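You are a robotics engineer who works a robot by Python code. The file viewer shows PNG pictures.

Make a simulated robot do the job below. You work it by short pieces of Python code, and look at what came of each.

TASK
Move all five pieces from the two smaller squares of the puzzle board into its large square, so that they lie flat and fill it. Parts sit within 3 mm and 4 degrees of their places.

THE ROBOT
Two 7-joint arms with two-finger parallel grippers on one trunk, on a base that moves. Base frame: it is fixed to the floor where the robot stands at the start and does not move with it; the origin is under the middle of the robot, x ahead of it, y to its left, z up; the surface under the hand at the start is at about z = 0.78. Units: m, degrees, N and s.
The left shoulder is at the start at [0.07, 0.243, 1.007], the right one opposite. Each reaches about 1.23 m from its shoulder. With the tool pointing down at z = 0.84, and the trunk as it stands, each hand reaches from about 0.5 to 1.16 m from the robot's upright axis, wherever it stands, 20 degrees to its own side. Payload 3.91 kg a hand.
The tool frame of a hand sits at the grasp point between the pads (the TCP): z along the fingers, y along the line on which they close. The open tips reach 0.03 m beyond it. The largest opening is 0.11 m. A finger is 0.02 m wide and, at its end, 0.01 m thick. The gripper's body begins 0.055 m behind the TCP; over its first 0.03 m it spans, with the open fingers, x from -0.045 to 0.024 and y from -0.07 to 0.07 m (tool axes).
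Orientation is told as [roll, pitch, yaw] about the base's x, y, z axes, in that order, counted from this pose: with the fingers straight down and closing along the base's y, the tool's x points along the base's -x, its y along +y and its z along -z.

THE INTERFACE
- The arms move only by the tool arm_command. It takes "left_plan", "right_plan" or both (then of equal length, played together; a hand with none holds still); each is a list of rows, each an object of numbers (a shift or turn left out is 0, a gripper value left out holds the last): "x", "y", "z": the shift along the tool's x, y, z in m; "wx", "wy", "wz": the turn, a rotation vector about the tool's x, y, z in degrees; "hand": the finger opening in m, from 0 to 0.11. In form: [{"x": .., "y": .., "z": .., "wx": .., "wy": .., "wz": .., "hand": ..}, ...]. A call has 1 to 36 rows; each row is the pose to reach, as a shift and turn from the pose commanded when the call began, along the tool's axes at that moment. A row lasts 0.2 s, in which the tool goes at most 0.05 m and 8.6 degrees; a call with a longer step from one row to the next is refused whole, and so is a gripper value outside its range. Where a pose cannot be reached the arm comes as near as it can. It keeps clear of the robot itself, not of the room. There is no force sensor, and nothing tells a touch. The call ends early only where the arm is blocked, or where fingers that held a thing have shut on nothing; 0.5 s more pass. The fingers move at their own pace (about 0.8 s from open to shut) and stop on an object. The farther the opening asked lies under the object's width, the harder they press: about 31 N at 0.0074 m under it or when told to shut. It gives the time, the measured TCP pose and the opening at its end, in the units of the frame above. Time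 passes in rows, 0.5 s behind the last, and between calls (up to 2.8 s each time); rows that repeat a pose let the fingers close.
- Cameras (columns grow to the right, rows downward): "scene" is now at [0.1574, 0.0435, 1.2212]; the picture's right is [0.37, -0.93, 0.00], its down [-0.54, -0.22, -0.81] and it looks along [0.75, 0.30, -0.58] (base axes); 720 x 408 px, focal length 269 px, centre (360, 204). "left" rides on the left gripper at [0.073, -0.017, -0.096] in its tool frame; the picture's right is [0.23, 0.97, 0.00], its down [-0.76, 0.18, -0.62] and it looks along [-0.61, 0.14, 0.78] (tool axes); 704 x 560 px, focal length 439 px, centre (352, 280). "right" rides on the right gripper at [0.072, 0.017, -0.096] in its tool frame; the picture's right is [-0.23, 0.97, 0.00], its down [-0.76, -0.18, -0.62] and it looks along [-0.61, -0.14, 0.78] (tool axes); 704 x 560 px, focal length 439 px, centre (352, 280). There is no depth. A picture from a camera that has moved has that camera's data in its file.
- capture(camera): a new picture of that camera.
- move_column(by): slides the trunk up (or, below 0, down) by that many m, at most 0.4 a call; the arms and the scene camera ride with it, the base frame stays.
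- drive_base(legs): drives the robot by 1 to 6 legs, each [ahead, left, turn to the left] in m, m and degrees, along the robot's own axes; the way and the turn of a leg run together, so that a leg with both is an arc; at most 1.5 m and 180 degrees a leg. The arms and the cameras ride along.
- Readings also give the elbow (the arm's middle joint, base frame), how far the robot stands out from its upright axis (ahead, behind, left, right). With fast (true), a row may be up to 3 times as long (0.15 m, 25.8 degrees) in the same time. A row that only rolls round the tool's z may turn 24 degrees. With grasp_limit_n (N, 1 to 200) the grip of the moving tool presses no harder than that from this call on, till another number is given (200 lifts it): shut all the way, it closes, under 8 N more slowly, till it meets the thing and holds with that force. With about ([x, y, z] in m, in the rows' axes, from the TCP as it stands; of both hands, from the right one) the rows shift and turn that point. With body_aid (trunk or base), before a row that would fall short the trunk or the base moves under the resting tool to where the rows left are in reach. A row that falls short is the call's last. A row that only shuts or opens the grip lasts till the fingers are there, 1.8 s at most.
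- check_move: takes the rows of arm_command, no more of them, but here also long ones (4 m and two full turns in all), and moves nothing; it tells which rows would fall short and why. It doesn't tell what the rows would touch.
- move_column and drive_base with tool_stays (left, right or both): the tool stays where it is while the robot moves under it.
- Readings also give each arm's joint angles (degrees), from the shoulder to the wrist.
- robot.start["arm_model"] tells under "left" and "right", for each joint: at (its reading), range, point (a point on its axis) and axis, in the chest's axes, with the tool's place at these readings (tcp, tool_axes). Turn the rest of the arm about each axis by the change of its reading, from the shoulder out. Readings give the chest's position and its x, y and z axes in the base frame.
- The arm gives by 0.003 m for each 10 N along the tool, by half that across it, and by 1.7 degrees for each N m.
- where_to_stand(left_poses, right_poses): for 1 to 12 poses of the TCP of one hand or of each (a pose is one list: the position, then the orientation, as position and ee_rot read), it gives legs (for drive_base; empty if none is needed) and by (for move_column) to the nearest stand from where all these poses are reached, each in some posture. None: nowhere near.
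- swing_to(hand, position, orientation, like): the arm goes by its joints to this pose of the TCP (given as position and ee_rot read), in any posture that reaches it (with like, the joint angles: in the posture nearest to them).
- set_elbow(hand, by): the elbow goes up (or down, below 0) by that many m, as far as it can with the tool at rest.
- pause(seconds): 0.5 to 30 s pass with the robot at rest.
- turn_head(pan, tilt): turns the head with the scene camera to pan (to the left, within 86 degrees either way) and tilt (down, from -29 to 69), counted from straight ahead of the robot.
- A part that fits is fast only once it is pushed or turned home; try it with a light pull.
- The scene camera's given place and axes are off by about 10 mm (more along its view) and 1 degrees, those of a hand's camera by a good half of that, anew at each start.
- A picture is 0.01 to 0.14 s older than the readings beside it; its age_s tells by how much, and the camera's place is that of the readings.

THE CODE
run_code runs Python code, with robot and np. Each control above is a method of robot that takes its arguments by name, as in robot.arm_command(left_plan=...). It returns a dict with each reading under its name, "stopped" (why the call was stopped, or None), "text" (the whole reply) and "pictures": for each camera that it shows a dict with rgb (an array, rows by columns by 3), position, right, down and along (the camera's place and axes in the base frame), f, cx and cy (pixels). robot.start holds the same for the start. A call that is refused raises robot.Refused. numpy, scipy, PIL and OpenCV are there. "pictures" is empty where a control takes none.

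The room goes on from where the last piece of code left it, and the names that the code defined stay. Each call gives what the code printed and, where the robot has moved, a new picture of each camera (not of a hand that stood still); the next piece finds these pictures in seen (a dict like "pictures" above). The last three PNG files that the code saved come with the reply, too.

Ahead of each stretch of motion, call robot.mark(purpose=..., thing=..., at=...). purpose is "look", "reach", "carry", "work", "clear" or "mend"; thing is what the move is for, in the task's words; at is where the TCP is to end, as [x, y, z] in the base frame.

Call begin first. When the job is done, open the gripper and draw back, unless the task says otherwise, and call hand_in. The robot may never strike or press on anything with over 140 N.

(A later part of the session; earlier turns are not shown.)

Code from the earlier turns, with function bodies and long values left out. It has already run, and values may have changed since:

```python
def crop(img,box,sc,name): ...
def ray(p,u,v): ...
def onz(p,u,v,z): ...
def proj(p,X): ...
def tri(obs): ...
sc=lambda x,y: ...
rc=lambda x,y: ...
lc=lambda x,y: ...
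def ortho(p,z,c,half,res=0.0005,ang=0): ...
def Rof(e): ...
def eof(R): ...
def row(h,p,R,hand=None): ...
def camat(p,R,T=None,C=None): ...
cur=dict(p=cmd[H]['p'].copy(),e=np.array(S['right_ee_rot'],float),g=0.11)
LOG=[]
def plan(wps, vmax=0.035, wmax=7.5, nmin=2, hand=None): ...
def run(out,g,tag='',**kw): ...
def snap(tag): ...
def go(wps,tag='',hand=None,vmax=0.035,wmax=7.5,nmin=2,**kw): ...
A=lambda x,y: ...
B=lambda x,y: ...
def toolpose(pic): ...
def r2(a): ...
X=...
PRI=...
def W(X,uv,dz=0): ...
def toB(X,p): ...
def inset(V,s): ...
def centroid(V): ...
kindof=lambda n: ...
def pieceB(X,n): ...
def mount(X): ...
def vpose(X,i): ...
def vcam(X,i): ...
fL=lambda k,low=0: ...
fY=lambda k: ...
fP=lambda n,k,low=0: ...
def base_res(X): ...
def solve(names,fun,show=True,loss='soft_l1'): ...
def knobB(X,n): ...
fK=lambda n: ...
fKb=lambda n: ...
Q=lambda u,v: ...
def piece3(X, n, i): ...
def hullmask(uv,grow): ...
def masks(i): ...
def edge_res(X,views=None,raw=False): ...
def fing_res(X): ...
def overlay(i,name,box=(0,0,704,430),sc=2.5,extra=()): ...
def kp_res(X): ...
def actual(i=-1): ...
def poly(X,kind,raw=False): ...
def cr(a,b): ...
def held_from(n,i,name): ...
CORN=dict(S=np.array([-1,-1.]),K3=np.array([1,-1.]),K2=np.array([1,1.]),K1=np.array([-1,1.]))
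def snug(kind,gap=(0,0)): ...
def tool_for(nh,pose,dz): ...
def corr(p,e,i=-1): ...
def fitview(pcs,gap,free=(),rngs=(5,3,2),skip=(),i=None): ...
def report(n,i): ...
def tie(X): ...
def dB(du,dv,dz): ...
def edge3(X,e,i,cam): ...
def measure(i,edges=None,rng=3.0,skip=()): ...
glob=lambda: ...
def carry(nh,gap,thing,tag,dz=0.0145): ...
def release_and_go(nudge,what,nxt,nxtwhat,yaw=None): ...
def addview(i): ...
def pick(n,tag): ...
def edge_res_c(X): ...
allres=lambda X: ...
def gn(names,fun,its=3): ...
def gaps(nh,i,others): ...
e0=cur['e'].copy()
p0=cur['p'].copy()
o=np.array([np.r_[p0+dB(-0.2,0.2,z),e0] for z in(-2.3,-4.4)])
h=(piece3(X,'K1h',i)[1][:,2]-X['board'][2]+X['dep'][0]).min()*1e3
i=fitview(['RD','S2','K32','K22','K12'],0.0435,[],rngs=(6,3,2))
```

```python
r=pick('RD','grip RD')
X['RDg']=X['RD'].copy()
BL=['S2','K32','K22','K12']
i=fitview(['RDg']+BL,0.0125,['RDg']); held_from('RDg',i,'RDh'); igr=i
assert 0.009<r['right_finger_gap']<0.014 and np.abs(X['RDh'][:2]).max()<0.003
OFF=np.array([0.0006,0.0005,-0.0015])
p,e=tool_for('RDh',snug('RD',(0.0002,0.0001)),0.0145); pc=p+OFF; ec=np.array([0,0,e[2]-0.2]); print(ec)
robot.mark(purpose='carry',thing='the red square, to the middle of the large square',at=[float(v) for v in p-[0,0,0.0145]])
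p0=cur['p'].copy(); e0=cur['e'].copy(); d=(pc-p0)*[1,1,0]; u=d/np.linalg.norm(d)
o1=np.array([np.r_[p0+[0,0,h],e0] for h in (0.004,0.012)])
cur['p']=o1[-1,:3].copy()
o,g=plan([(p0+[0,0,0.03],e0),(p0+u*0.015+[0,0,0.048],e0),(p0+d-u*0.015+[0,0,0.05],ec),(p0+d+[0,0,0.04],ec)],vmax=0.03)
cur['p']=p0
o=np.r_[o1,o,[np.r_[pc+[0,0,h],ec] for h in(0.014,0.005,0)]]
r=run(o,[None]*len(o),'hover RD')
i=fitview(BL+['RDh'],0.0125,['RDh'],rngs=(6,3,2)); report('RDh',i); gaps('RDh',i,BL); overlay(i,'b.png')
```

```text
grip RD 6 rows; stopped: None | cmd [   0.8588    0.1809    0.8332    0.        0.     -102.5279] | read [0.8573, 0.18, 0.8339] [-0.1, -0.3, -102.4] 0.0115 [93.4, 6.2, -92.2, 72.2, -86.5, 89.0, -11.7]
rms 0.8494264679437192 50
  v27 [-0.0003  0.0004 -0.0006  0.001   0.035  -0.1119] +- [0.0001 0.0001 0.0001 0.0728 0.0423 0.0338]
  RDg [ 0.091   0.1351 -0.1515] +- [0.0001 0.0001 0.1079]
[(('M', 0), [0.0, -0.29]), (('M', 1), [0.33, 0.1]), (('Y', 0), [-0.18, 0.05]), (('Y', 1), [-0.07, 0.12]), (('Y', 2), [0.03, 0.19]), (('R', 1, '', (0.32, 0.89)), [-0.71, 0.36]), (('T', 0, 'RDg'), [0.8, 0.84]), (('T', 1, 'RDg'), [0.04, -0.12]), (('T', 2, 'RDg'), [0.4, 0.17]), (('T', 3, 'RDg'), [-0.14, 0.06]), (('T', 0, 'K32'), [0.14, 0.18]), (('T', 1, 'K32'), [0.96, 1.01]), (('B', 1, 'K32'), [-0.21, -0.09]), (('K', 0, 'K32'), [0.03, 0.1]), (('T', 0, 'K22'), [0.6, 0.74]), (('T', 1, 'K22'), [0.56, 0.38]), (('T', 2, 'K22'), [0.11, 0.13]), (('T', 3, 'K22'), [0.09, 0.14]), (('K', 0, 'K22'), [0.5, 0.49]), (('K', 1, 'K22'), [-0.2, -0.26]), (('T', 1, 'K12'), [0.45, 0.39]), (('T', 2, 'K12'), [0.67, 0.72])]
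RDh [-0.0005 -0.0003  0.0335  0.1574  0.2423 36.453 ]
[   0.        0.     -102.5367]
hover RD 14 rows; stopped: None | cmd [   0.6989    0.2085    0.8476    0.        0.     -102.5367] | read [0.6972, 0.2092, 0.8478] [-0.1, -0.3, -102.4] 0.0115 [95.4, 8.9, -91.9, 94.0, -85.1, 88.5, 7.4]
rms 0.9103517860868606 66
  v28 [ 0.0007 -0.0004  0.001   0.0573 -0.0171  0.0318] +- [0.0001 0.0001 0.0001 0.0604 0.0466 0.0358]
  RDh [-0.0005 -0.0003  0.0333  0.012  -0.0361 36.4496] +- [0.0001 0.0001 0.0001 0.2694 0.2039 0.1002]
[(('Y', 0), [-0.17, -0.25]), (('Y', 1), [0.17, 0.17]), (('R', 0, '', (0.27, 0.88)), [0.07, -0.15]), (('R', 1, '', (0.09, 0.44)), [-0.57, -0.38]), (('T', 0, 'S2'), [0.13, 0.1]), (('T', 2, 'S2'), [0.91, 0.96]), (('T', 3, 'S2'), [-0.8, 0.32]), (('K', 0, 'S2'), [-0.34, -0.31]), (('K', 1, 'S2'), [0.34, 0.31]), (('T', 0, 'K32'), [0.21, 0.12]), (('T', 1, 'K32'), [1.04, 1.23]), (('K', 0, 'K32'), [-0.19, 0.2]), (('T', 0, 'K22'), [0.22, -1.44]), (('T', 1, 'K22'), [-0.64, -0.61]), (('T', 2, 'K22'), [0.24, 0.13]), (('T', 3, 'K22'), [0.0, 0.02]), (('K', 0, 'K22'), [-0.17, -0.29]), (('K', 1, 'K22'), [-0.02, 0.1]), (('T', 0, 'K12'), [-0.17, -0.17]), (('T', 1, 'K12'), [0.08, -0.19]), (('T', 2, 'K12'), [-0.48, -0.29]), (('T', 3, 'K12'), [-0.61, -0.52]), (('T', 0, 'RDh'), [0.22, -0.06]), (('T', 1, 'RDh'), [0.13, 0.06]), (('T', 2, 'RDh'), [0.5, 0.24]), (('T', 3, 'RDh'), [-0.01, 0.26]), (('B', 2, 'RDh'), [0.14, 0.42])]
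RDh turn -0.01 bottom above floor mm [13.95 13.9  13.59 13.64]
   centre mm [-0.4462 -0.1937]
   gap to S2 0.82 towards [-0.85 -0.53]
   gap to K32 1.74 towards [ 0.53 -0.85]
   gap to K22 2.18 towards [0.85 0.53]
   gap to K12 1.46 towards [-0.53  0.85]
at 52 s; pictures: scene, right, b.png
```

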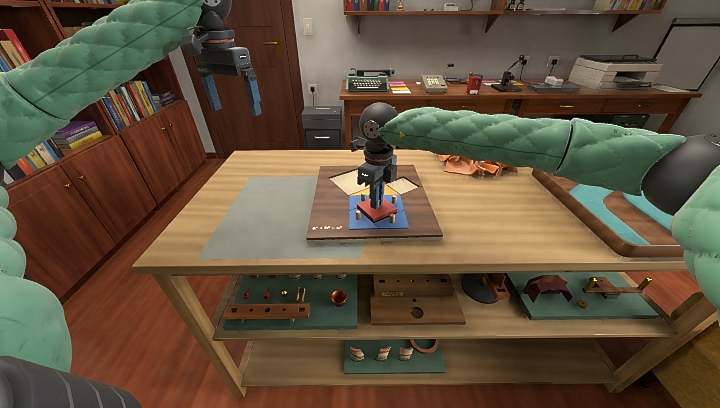

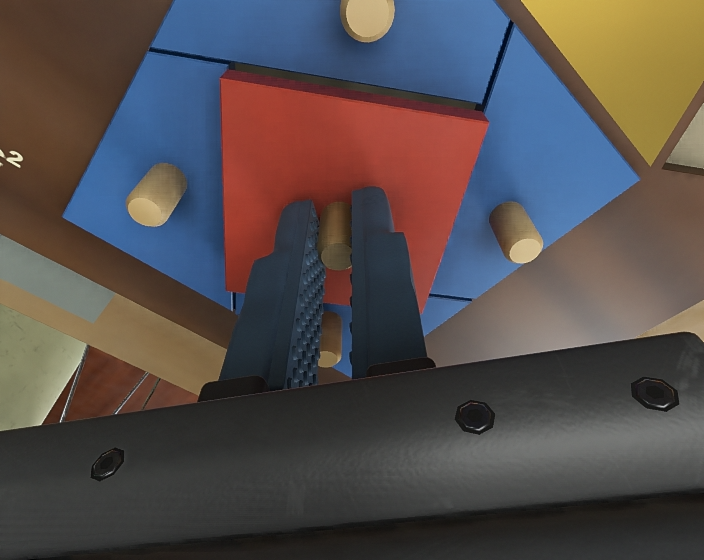

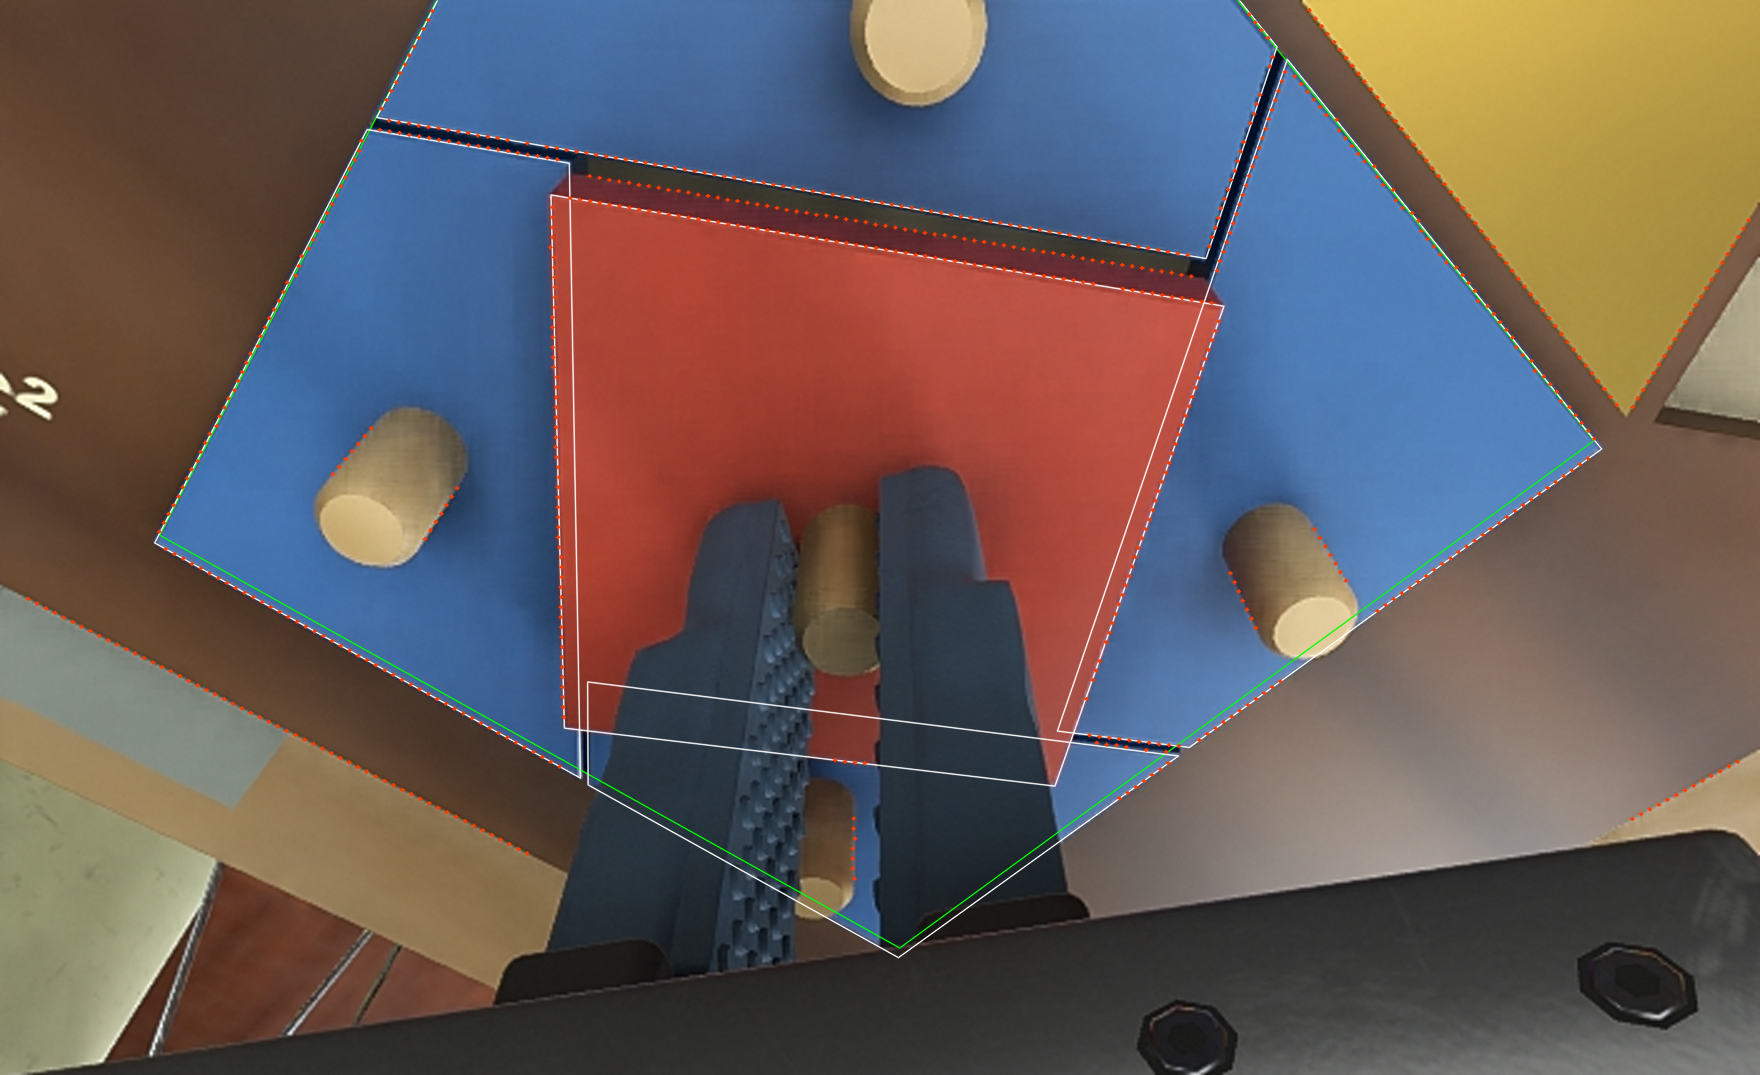

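```python
p0=cur['p'].copy();e0=cur['e'].copy()
o=np.array([np.r_[p0+dB(0.3,0.2,z),e0] for z in(-1.5,-4.5,-8,-11.3,-13.4)])
r=run(o,[None]*5,'down RD')
i=fitview(BL+['RDh'],0.0125,['RDh']); report('RDh',i); gaps('RDh',i,BL)
```

```text
down RD 5 rows; stopped: None | cmd [   0.6992    0.2083    0.8342    0.        0.     -102.5367] | read [0.6969, 0.208, 0.8366] [-0.1, -0.3, -102.4] 0.0115 [94.7, 8.9, -92.5, 94.1, -85.8, 87.9, 7.3]
rms 1.47893461556331 64
  v29 [-0.0004 -0.0008 -0.0007  0.1025  0.0997  0.0221] +- [0.0001 0.0001 0.0001 0.0651 0.0466 0.0385]
  RDh [-0.0004 -0.0003  0.0333  0.0731 -0.048  36.5207] +- [0.0001 0.0001 0.0001 0.2679 0.2027 0.1024]
[(('Y', 0), [-0.99, -0.99]), (('Y', 1), [0.31, 0.25]), (('R', 0, '', (0.29, 0.8)), [0.11, -0.14]), (('T', 0, 'S2'), [0.1, 0.06]), (('T', 1, 'S2'), [-0.8, -0.91]), (('T', 2, 'S2'), [1.48, 1.49]), (('T', 3, 'S2'), [-0.66, 0.29]), (('K', 0, 'S2'), [-0.29, -0.34]), (('K', 1, 'S2'), [0.48, 0.38]), (('T', 0, 'K32'), [0.1, 0.15]), (('T', 1, 'K32'), [1.51, 1.46]), (('K', 0, 'K32'), [-0.04, 0.03]), (('T', 0, 'K22'), [-0.5, -1.19]), (('T', 1, 'K22'), [-0.96, -0.92]), (('T', 2, 'K22'), [0.02, -0.03]), (('T', 3, 'K22'), [-0.02, -0.11]), (('K', 0, 'K22'), [0.4, 0.44]), (('K', 1, 'K22'), [-0.54, -0.51]), (('T', 0, 'K12'), [-0.12, -0.2]), (('T', 1, 'K12'), [0.5, -0.29]), (('T', 2, 'K12'), [-0.18, -0.15]), (('T', 3, 'K12'), [-1.92, -1.95]), (('T', 0, 'RDh'), [0.23, 0.21]), (('T', 1, 'RDh'), [0.08, 0.01]), (('T', 2, 'RDh'), [0.17, 0.07]), (('T', 3, 'RDh'), [0.02, 0.1])]
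RDh turn 0.07 bottom above floor mm [1.5  1.49 1.13 1.14]
   centre mm [0.4727 0.3008]
   gap to S2 1.91 towards [-0.85 -0.53]
   gap to K32 1.62 towards [ 0.52 -0.85]
   gap to K22 1.09 towards [0.85 0.53]
   gap to K12 1.46 towards [-0.53  0.85]
at 54 s; pictures: scene, right
```

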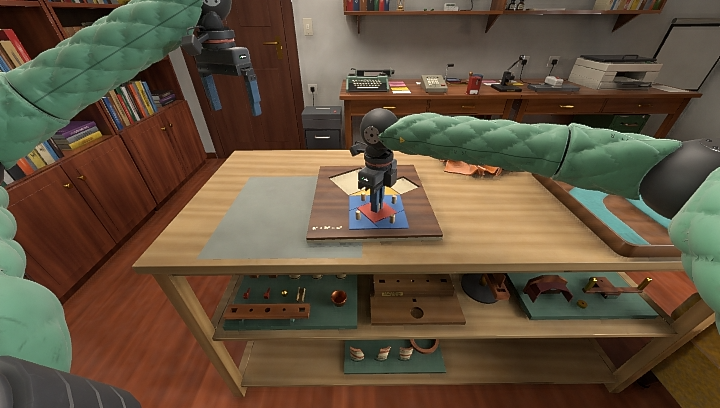

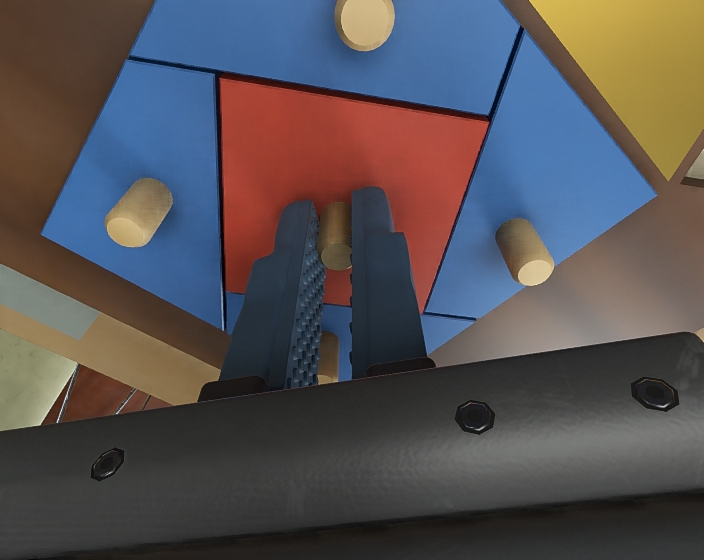

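```python
p1_=cur['p']+dB(-0.2,-0.1,-1.2); pe=np.array([0.71,0.265,0.99])
robot.mark(purpose='clear',thing='the red square and the puzzle board',at=[float(v) for v in pe])
run(np.array([np.r_[p1_,e0]]*2),[None,0.04],'open')
o,g=plan([(p1_+[0,0,0.04],e0),(pe,e0)],vmax=0.03)
g=[0.11 if q[2]>0.90 else 0.04 for q in o]
r=run(o,g,'away')
X['RD2']=np.zeros(3); PRI['RD2']=(np.zeros(3),np.array([.002,.002,2]))
FIN=[]
for n,m in zip(BL,['S3','K33','K23','K13']): X[m]=X[n].copy(); FIN.append(m)
FIN.append('RD2')
i=fitview(FIN,0.11,FIN,rngs=(4,2,1.5))
for n in FIN:
    report(n,i); kd=kindof(n)
    ideal=np.zeros(2) if kd=='RD' else CORN[kd]*X['shape'][0]/2-poly(X,kd,1)[0]
    print('   off its place by mm',np.round(np.linalg.norm(X[n][:2]-ideal)*1e3,2))
crop(LOG[i]['pic']['rgb'],(150,0,560,330),3.5,'a.png')
crop(robot.capture(camera='scene')['pictures']['scene']['rgb'],(295,155,455,255),8,'b.png')
```

```text
open 2 rows; stopped: None | cmd [   0.6991    0.2084    0.833     0.        0.     -102.5367] | read [0.6984, 0.2085, 0.8354] [0.4, -0.2, -102.4] 0.0395 [94.7, 9.0, -92.6, 94.4, -86.2, 87.6, 7.6]
away 8 rows; stopped: None | cmd [   0.71      0.265     0.99      0.        0.     -102.5367] | read [0.7061, 0.2657, 0.991] [0.0, 0.0, -102.3] 0.11 [102.7, 2.4, -85.5, 84.0, -78.3, 95.8, 5.0]
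rms 0.5148192089328913 65
  v31 [ 0.0001 -0.0001 -0.0005  0.0591  0.0591 -0.0311] +- [0.0003 0.0003 0.0002 0.0761 0.0768 0.0523]
  S3 [-0.0476 -0.0406 -0.0299] +- [0.0002 0.0002 0.2735]
  K33 [ 0.0415 -0.0481 -0.0576] +- [0.0002 0.0002 0.2927]
  K23 [ 0.0482  0.0409 -0.0443] +- [0.0002 0.0002 0.2909]
  K13 [-0.0406  0.0477 -0.1995] +- [0.0002 0.0002 0.1818]
  RD2 [ 0.0002 -0.0006  0.028 ] +- [0.0002 0.0002 0.194 ]
[(('M', 0), [0.68, 0.63]), (('M', 1), [0.22, 0.27]), (('Y', 0), [0.1, 0.28]), (('Y', 1), [0.13, 0.21]), (('Y', 2), [-0.25, -0.13]), (('R', 0, '', (0.0, 1.0)), [-0.04, 0.23]), (('R', 1, '', (0.0, 0.71)), [-0.51, 0.22]), (('R', 3, '', (0.78, 1.0)), [-0.15, -0.1]), (('T', 0, 'S3'), [0.08, 0.08]), (('T', 1, 'S3'), [0.2, 0.07]), (('T', 2, 'S3'), [0.35, 0.13]), (('T', 3, 'S3'), [-0.07, 0.12]), (('T', 0, 'K33'), [0.11, 0.01]), (('T', 1, 'K33'), [0.2, 0.29]), (('T', 2, 'K33'), [0.09, -0.05]), (('T', 3, 'K33'), [0.03, 0.13]), (('T', 0, 'K23'), [-0.07, 0.03]), (('T', 1, 'K23'), [0.11, 0.23]), (('T', 2, 'K23'), [-0.07, -0.13]), (('T', 3, 'K23'), [0.12, 0.08]), (('T', 0, 'K13'), [0.16, -0.17]), (('T', 1, 'K13'), [-0.08, 0.03]), (('T', 2, 'K13'), [-0.01, 0.07]), (('T', 3, 'K13'), [0.01, -0.2]), (('T', 0, 'RD2'), [0.0, 0.11]), (('T', 1, 'RD2'), [0.04, -0.15]), (('T', 2, 'RD2'), [0.1, 0.13]), (('T', 3, 'RD2'), [-0.09, -0.02])]
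S3 turn -0.03 bottom above floor mm [0. 0. 0. 0.]
   wall gaps (u,v) mm of O, acute, obtuse: [[0.54, 0.71], [73.56, 0.67], [0.58, 74.23]]
   off its place by mm 0.25
K33 turn -0.06 bottom above floor mm [0. 0. 0. 0.]
   wall gaps (u,v) mm of O, acute, obtuse: [[-0.14, 0.01], [-0.21, 73.02], [73.38, 0.08]]
   off its place by mm 1.22
K23 turn -0.04 bottom above floor mm [0. 0. 0. 0.]
   wall gaps (u,v) mm of O, acute, obtuse: [[-0.09, 0.48], [72.93, 0.42], [-0.03, 74.0]]
   off its place by mm 0.92
K13 turn -0.20 bottom above floor mm [0. 0. 0. 0.]
   wall gaps (u,v) mm of O, acute, obtuse: [[0.83, 0.32], [0.57, 73.33], [74.35, 0.57]]
   off its place by mm 0.37
RD2 turn 0.03 bottom above floor mm [0. 0. 0. 0.]
   centre mm [ 0.2179 -0.5772]
   off its place by mm 0.62
at 57 s; pictures: scene, right, a.png, b.png
```

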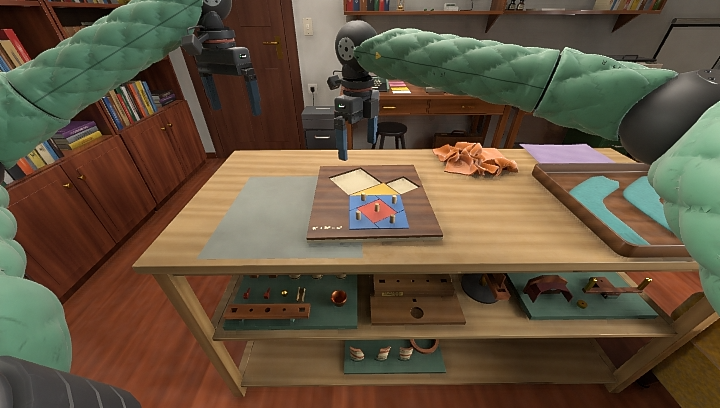

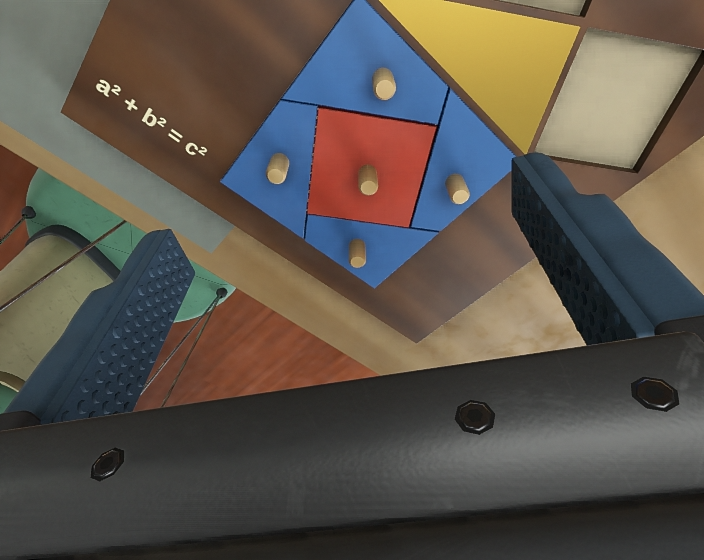

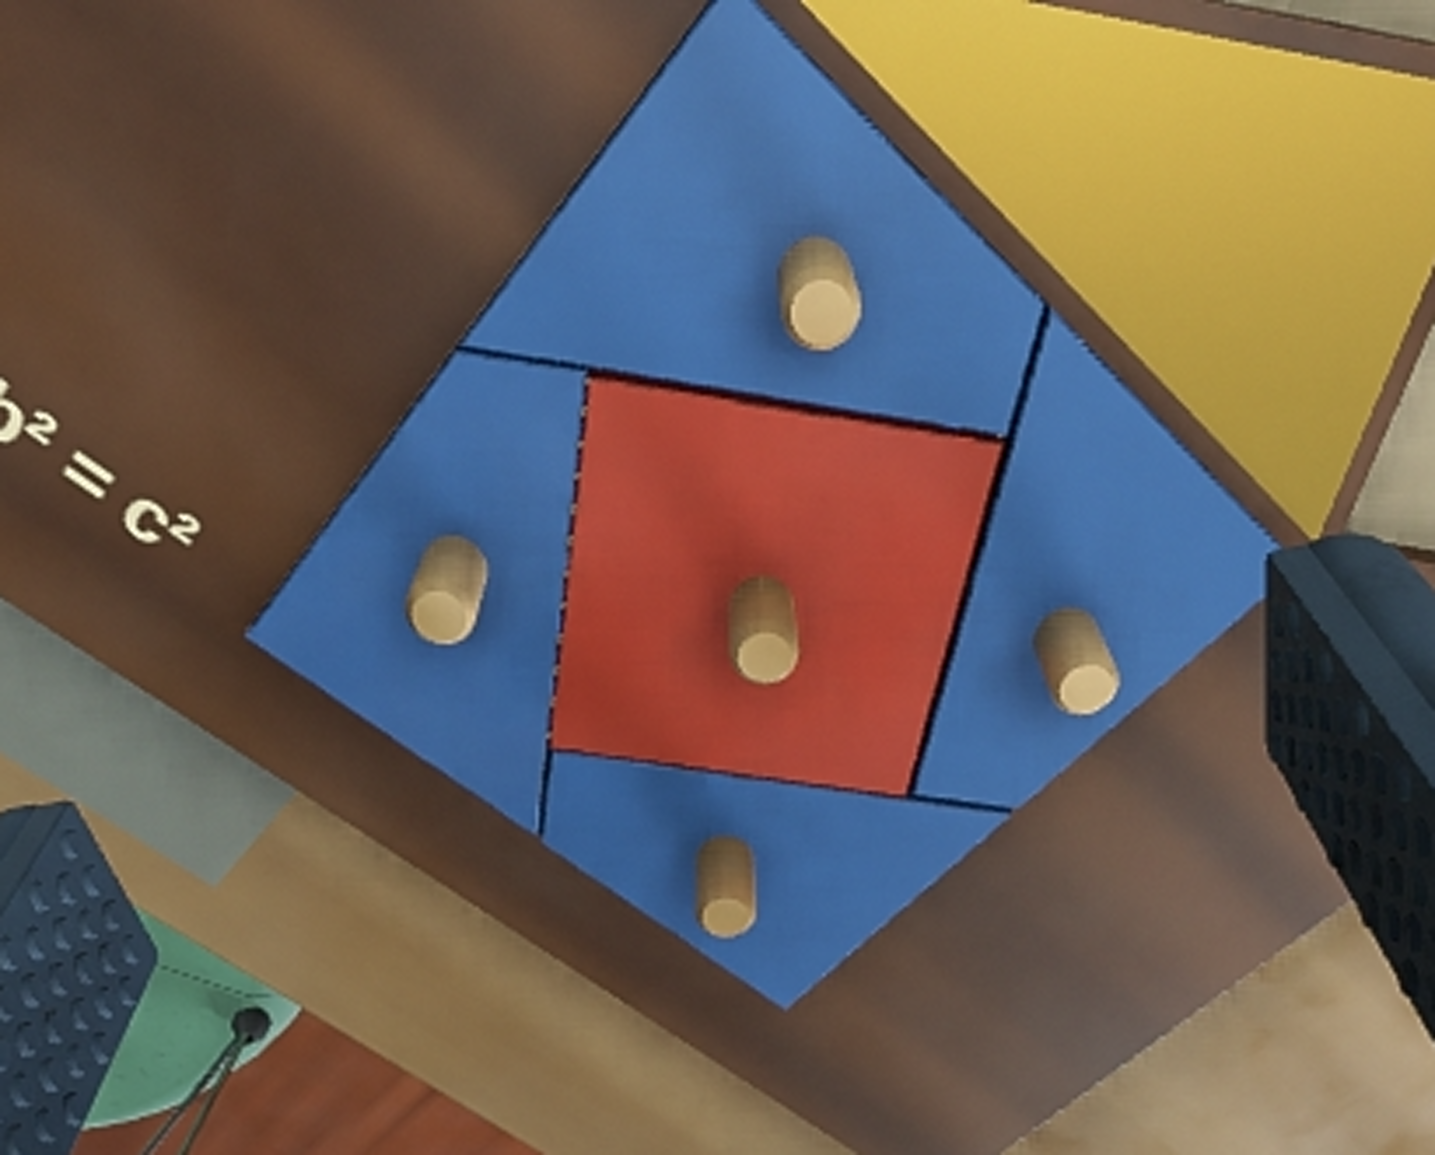

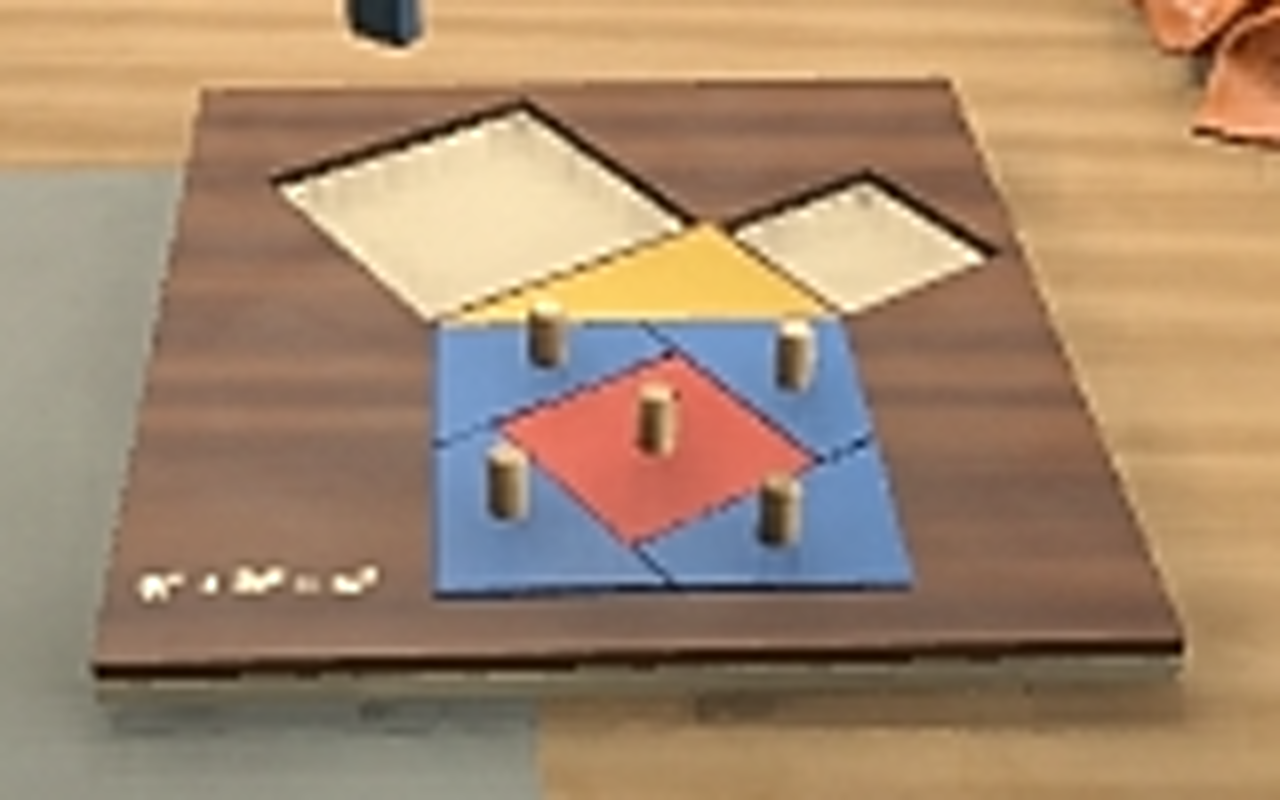

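Request:
hand_in()

```text
Handed in.
```

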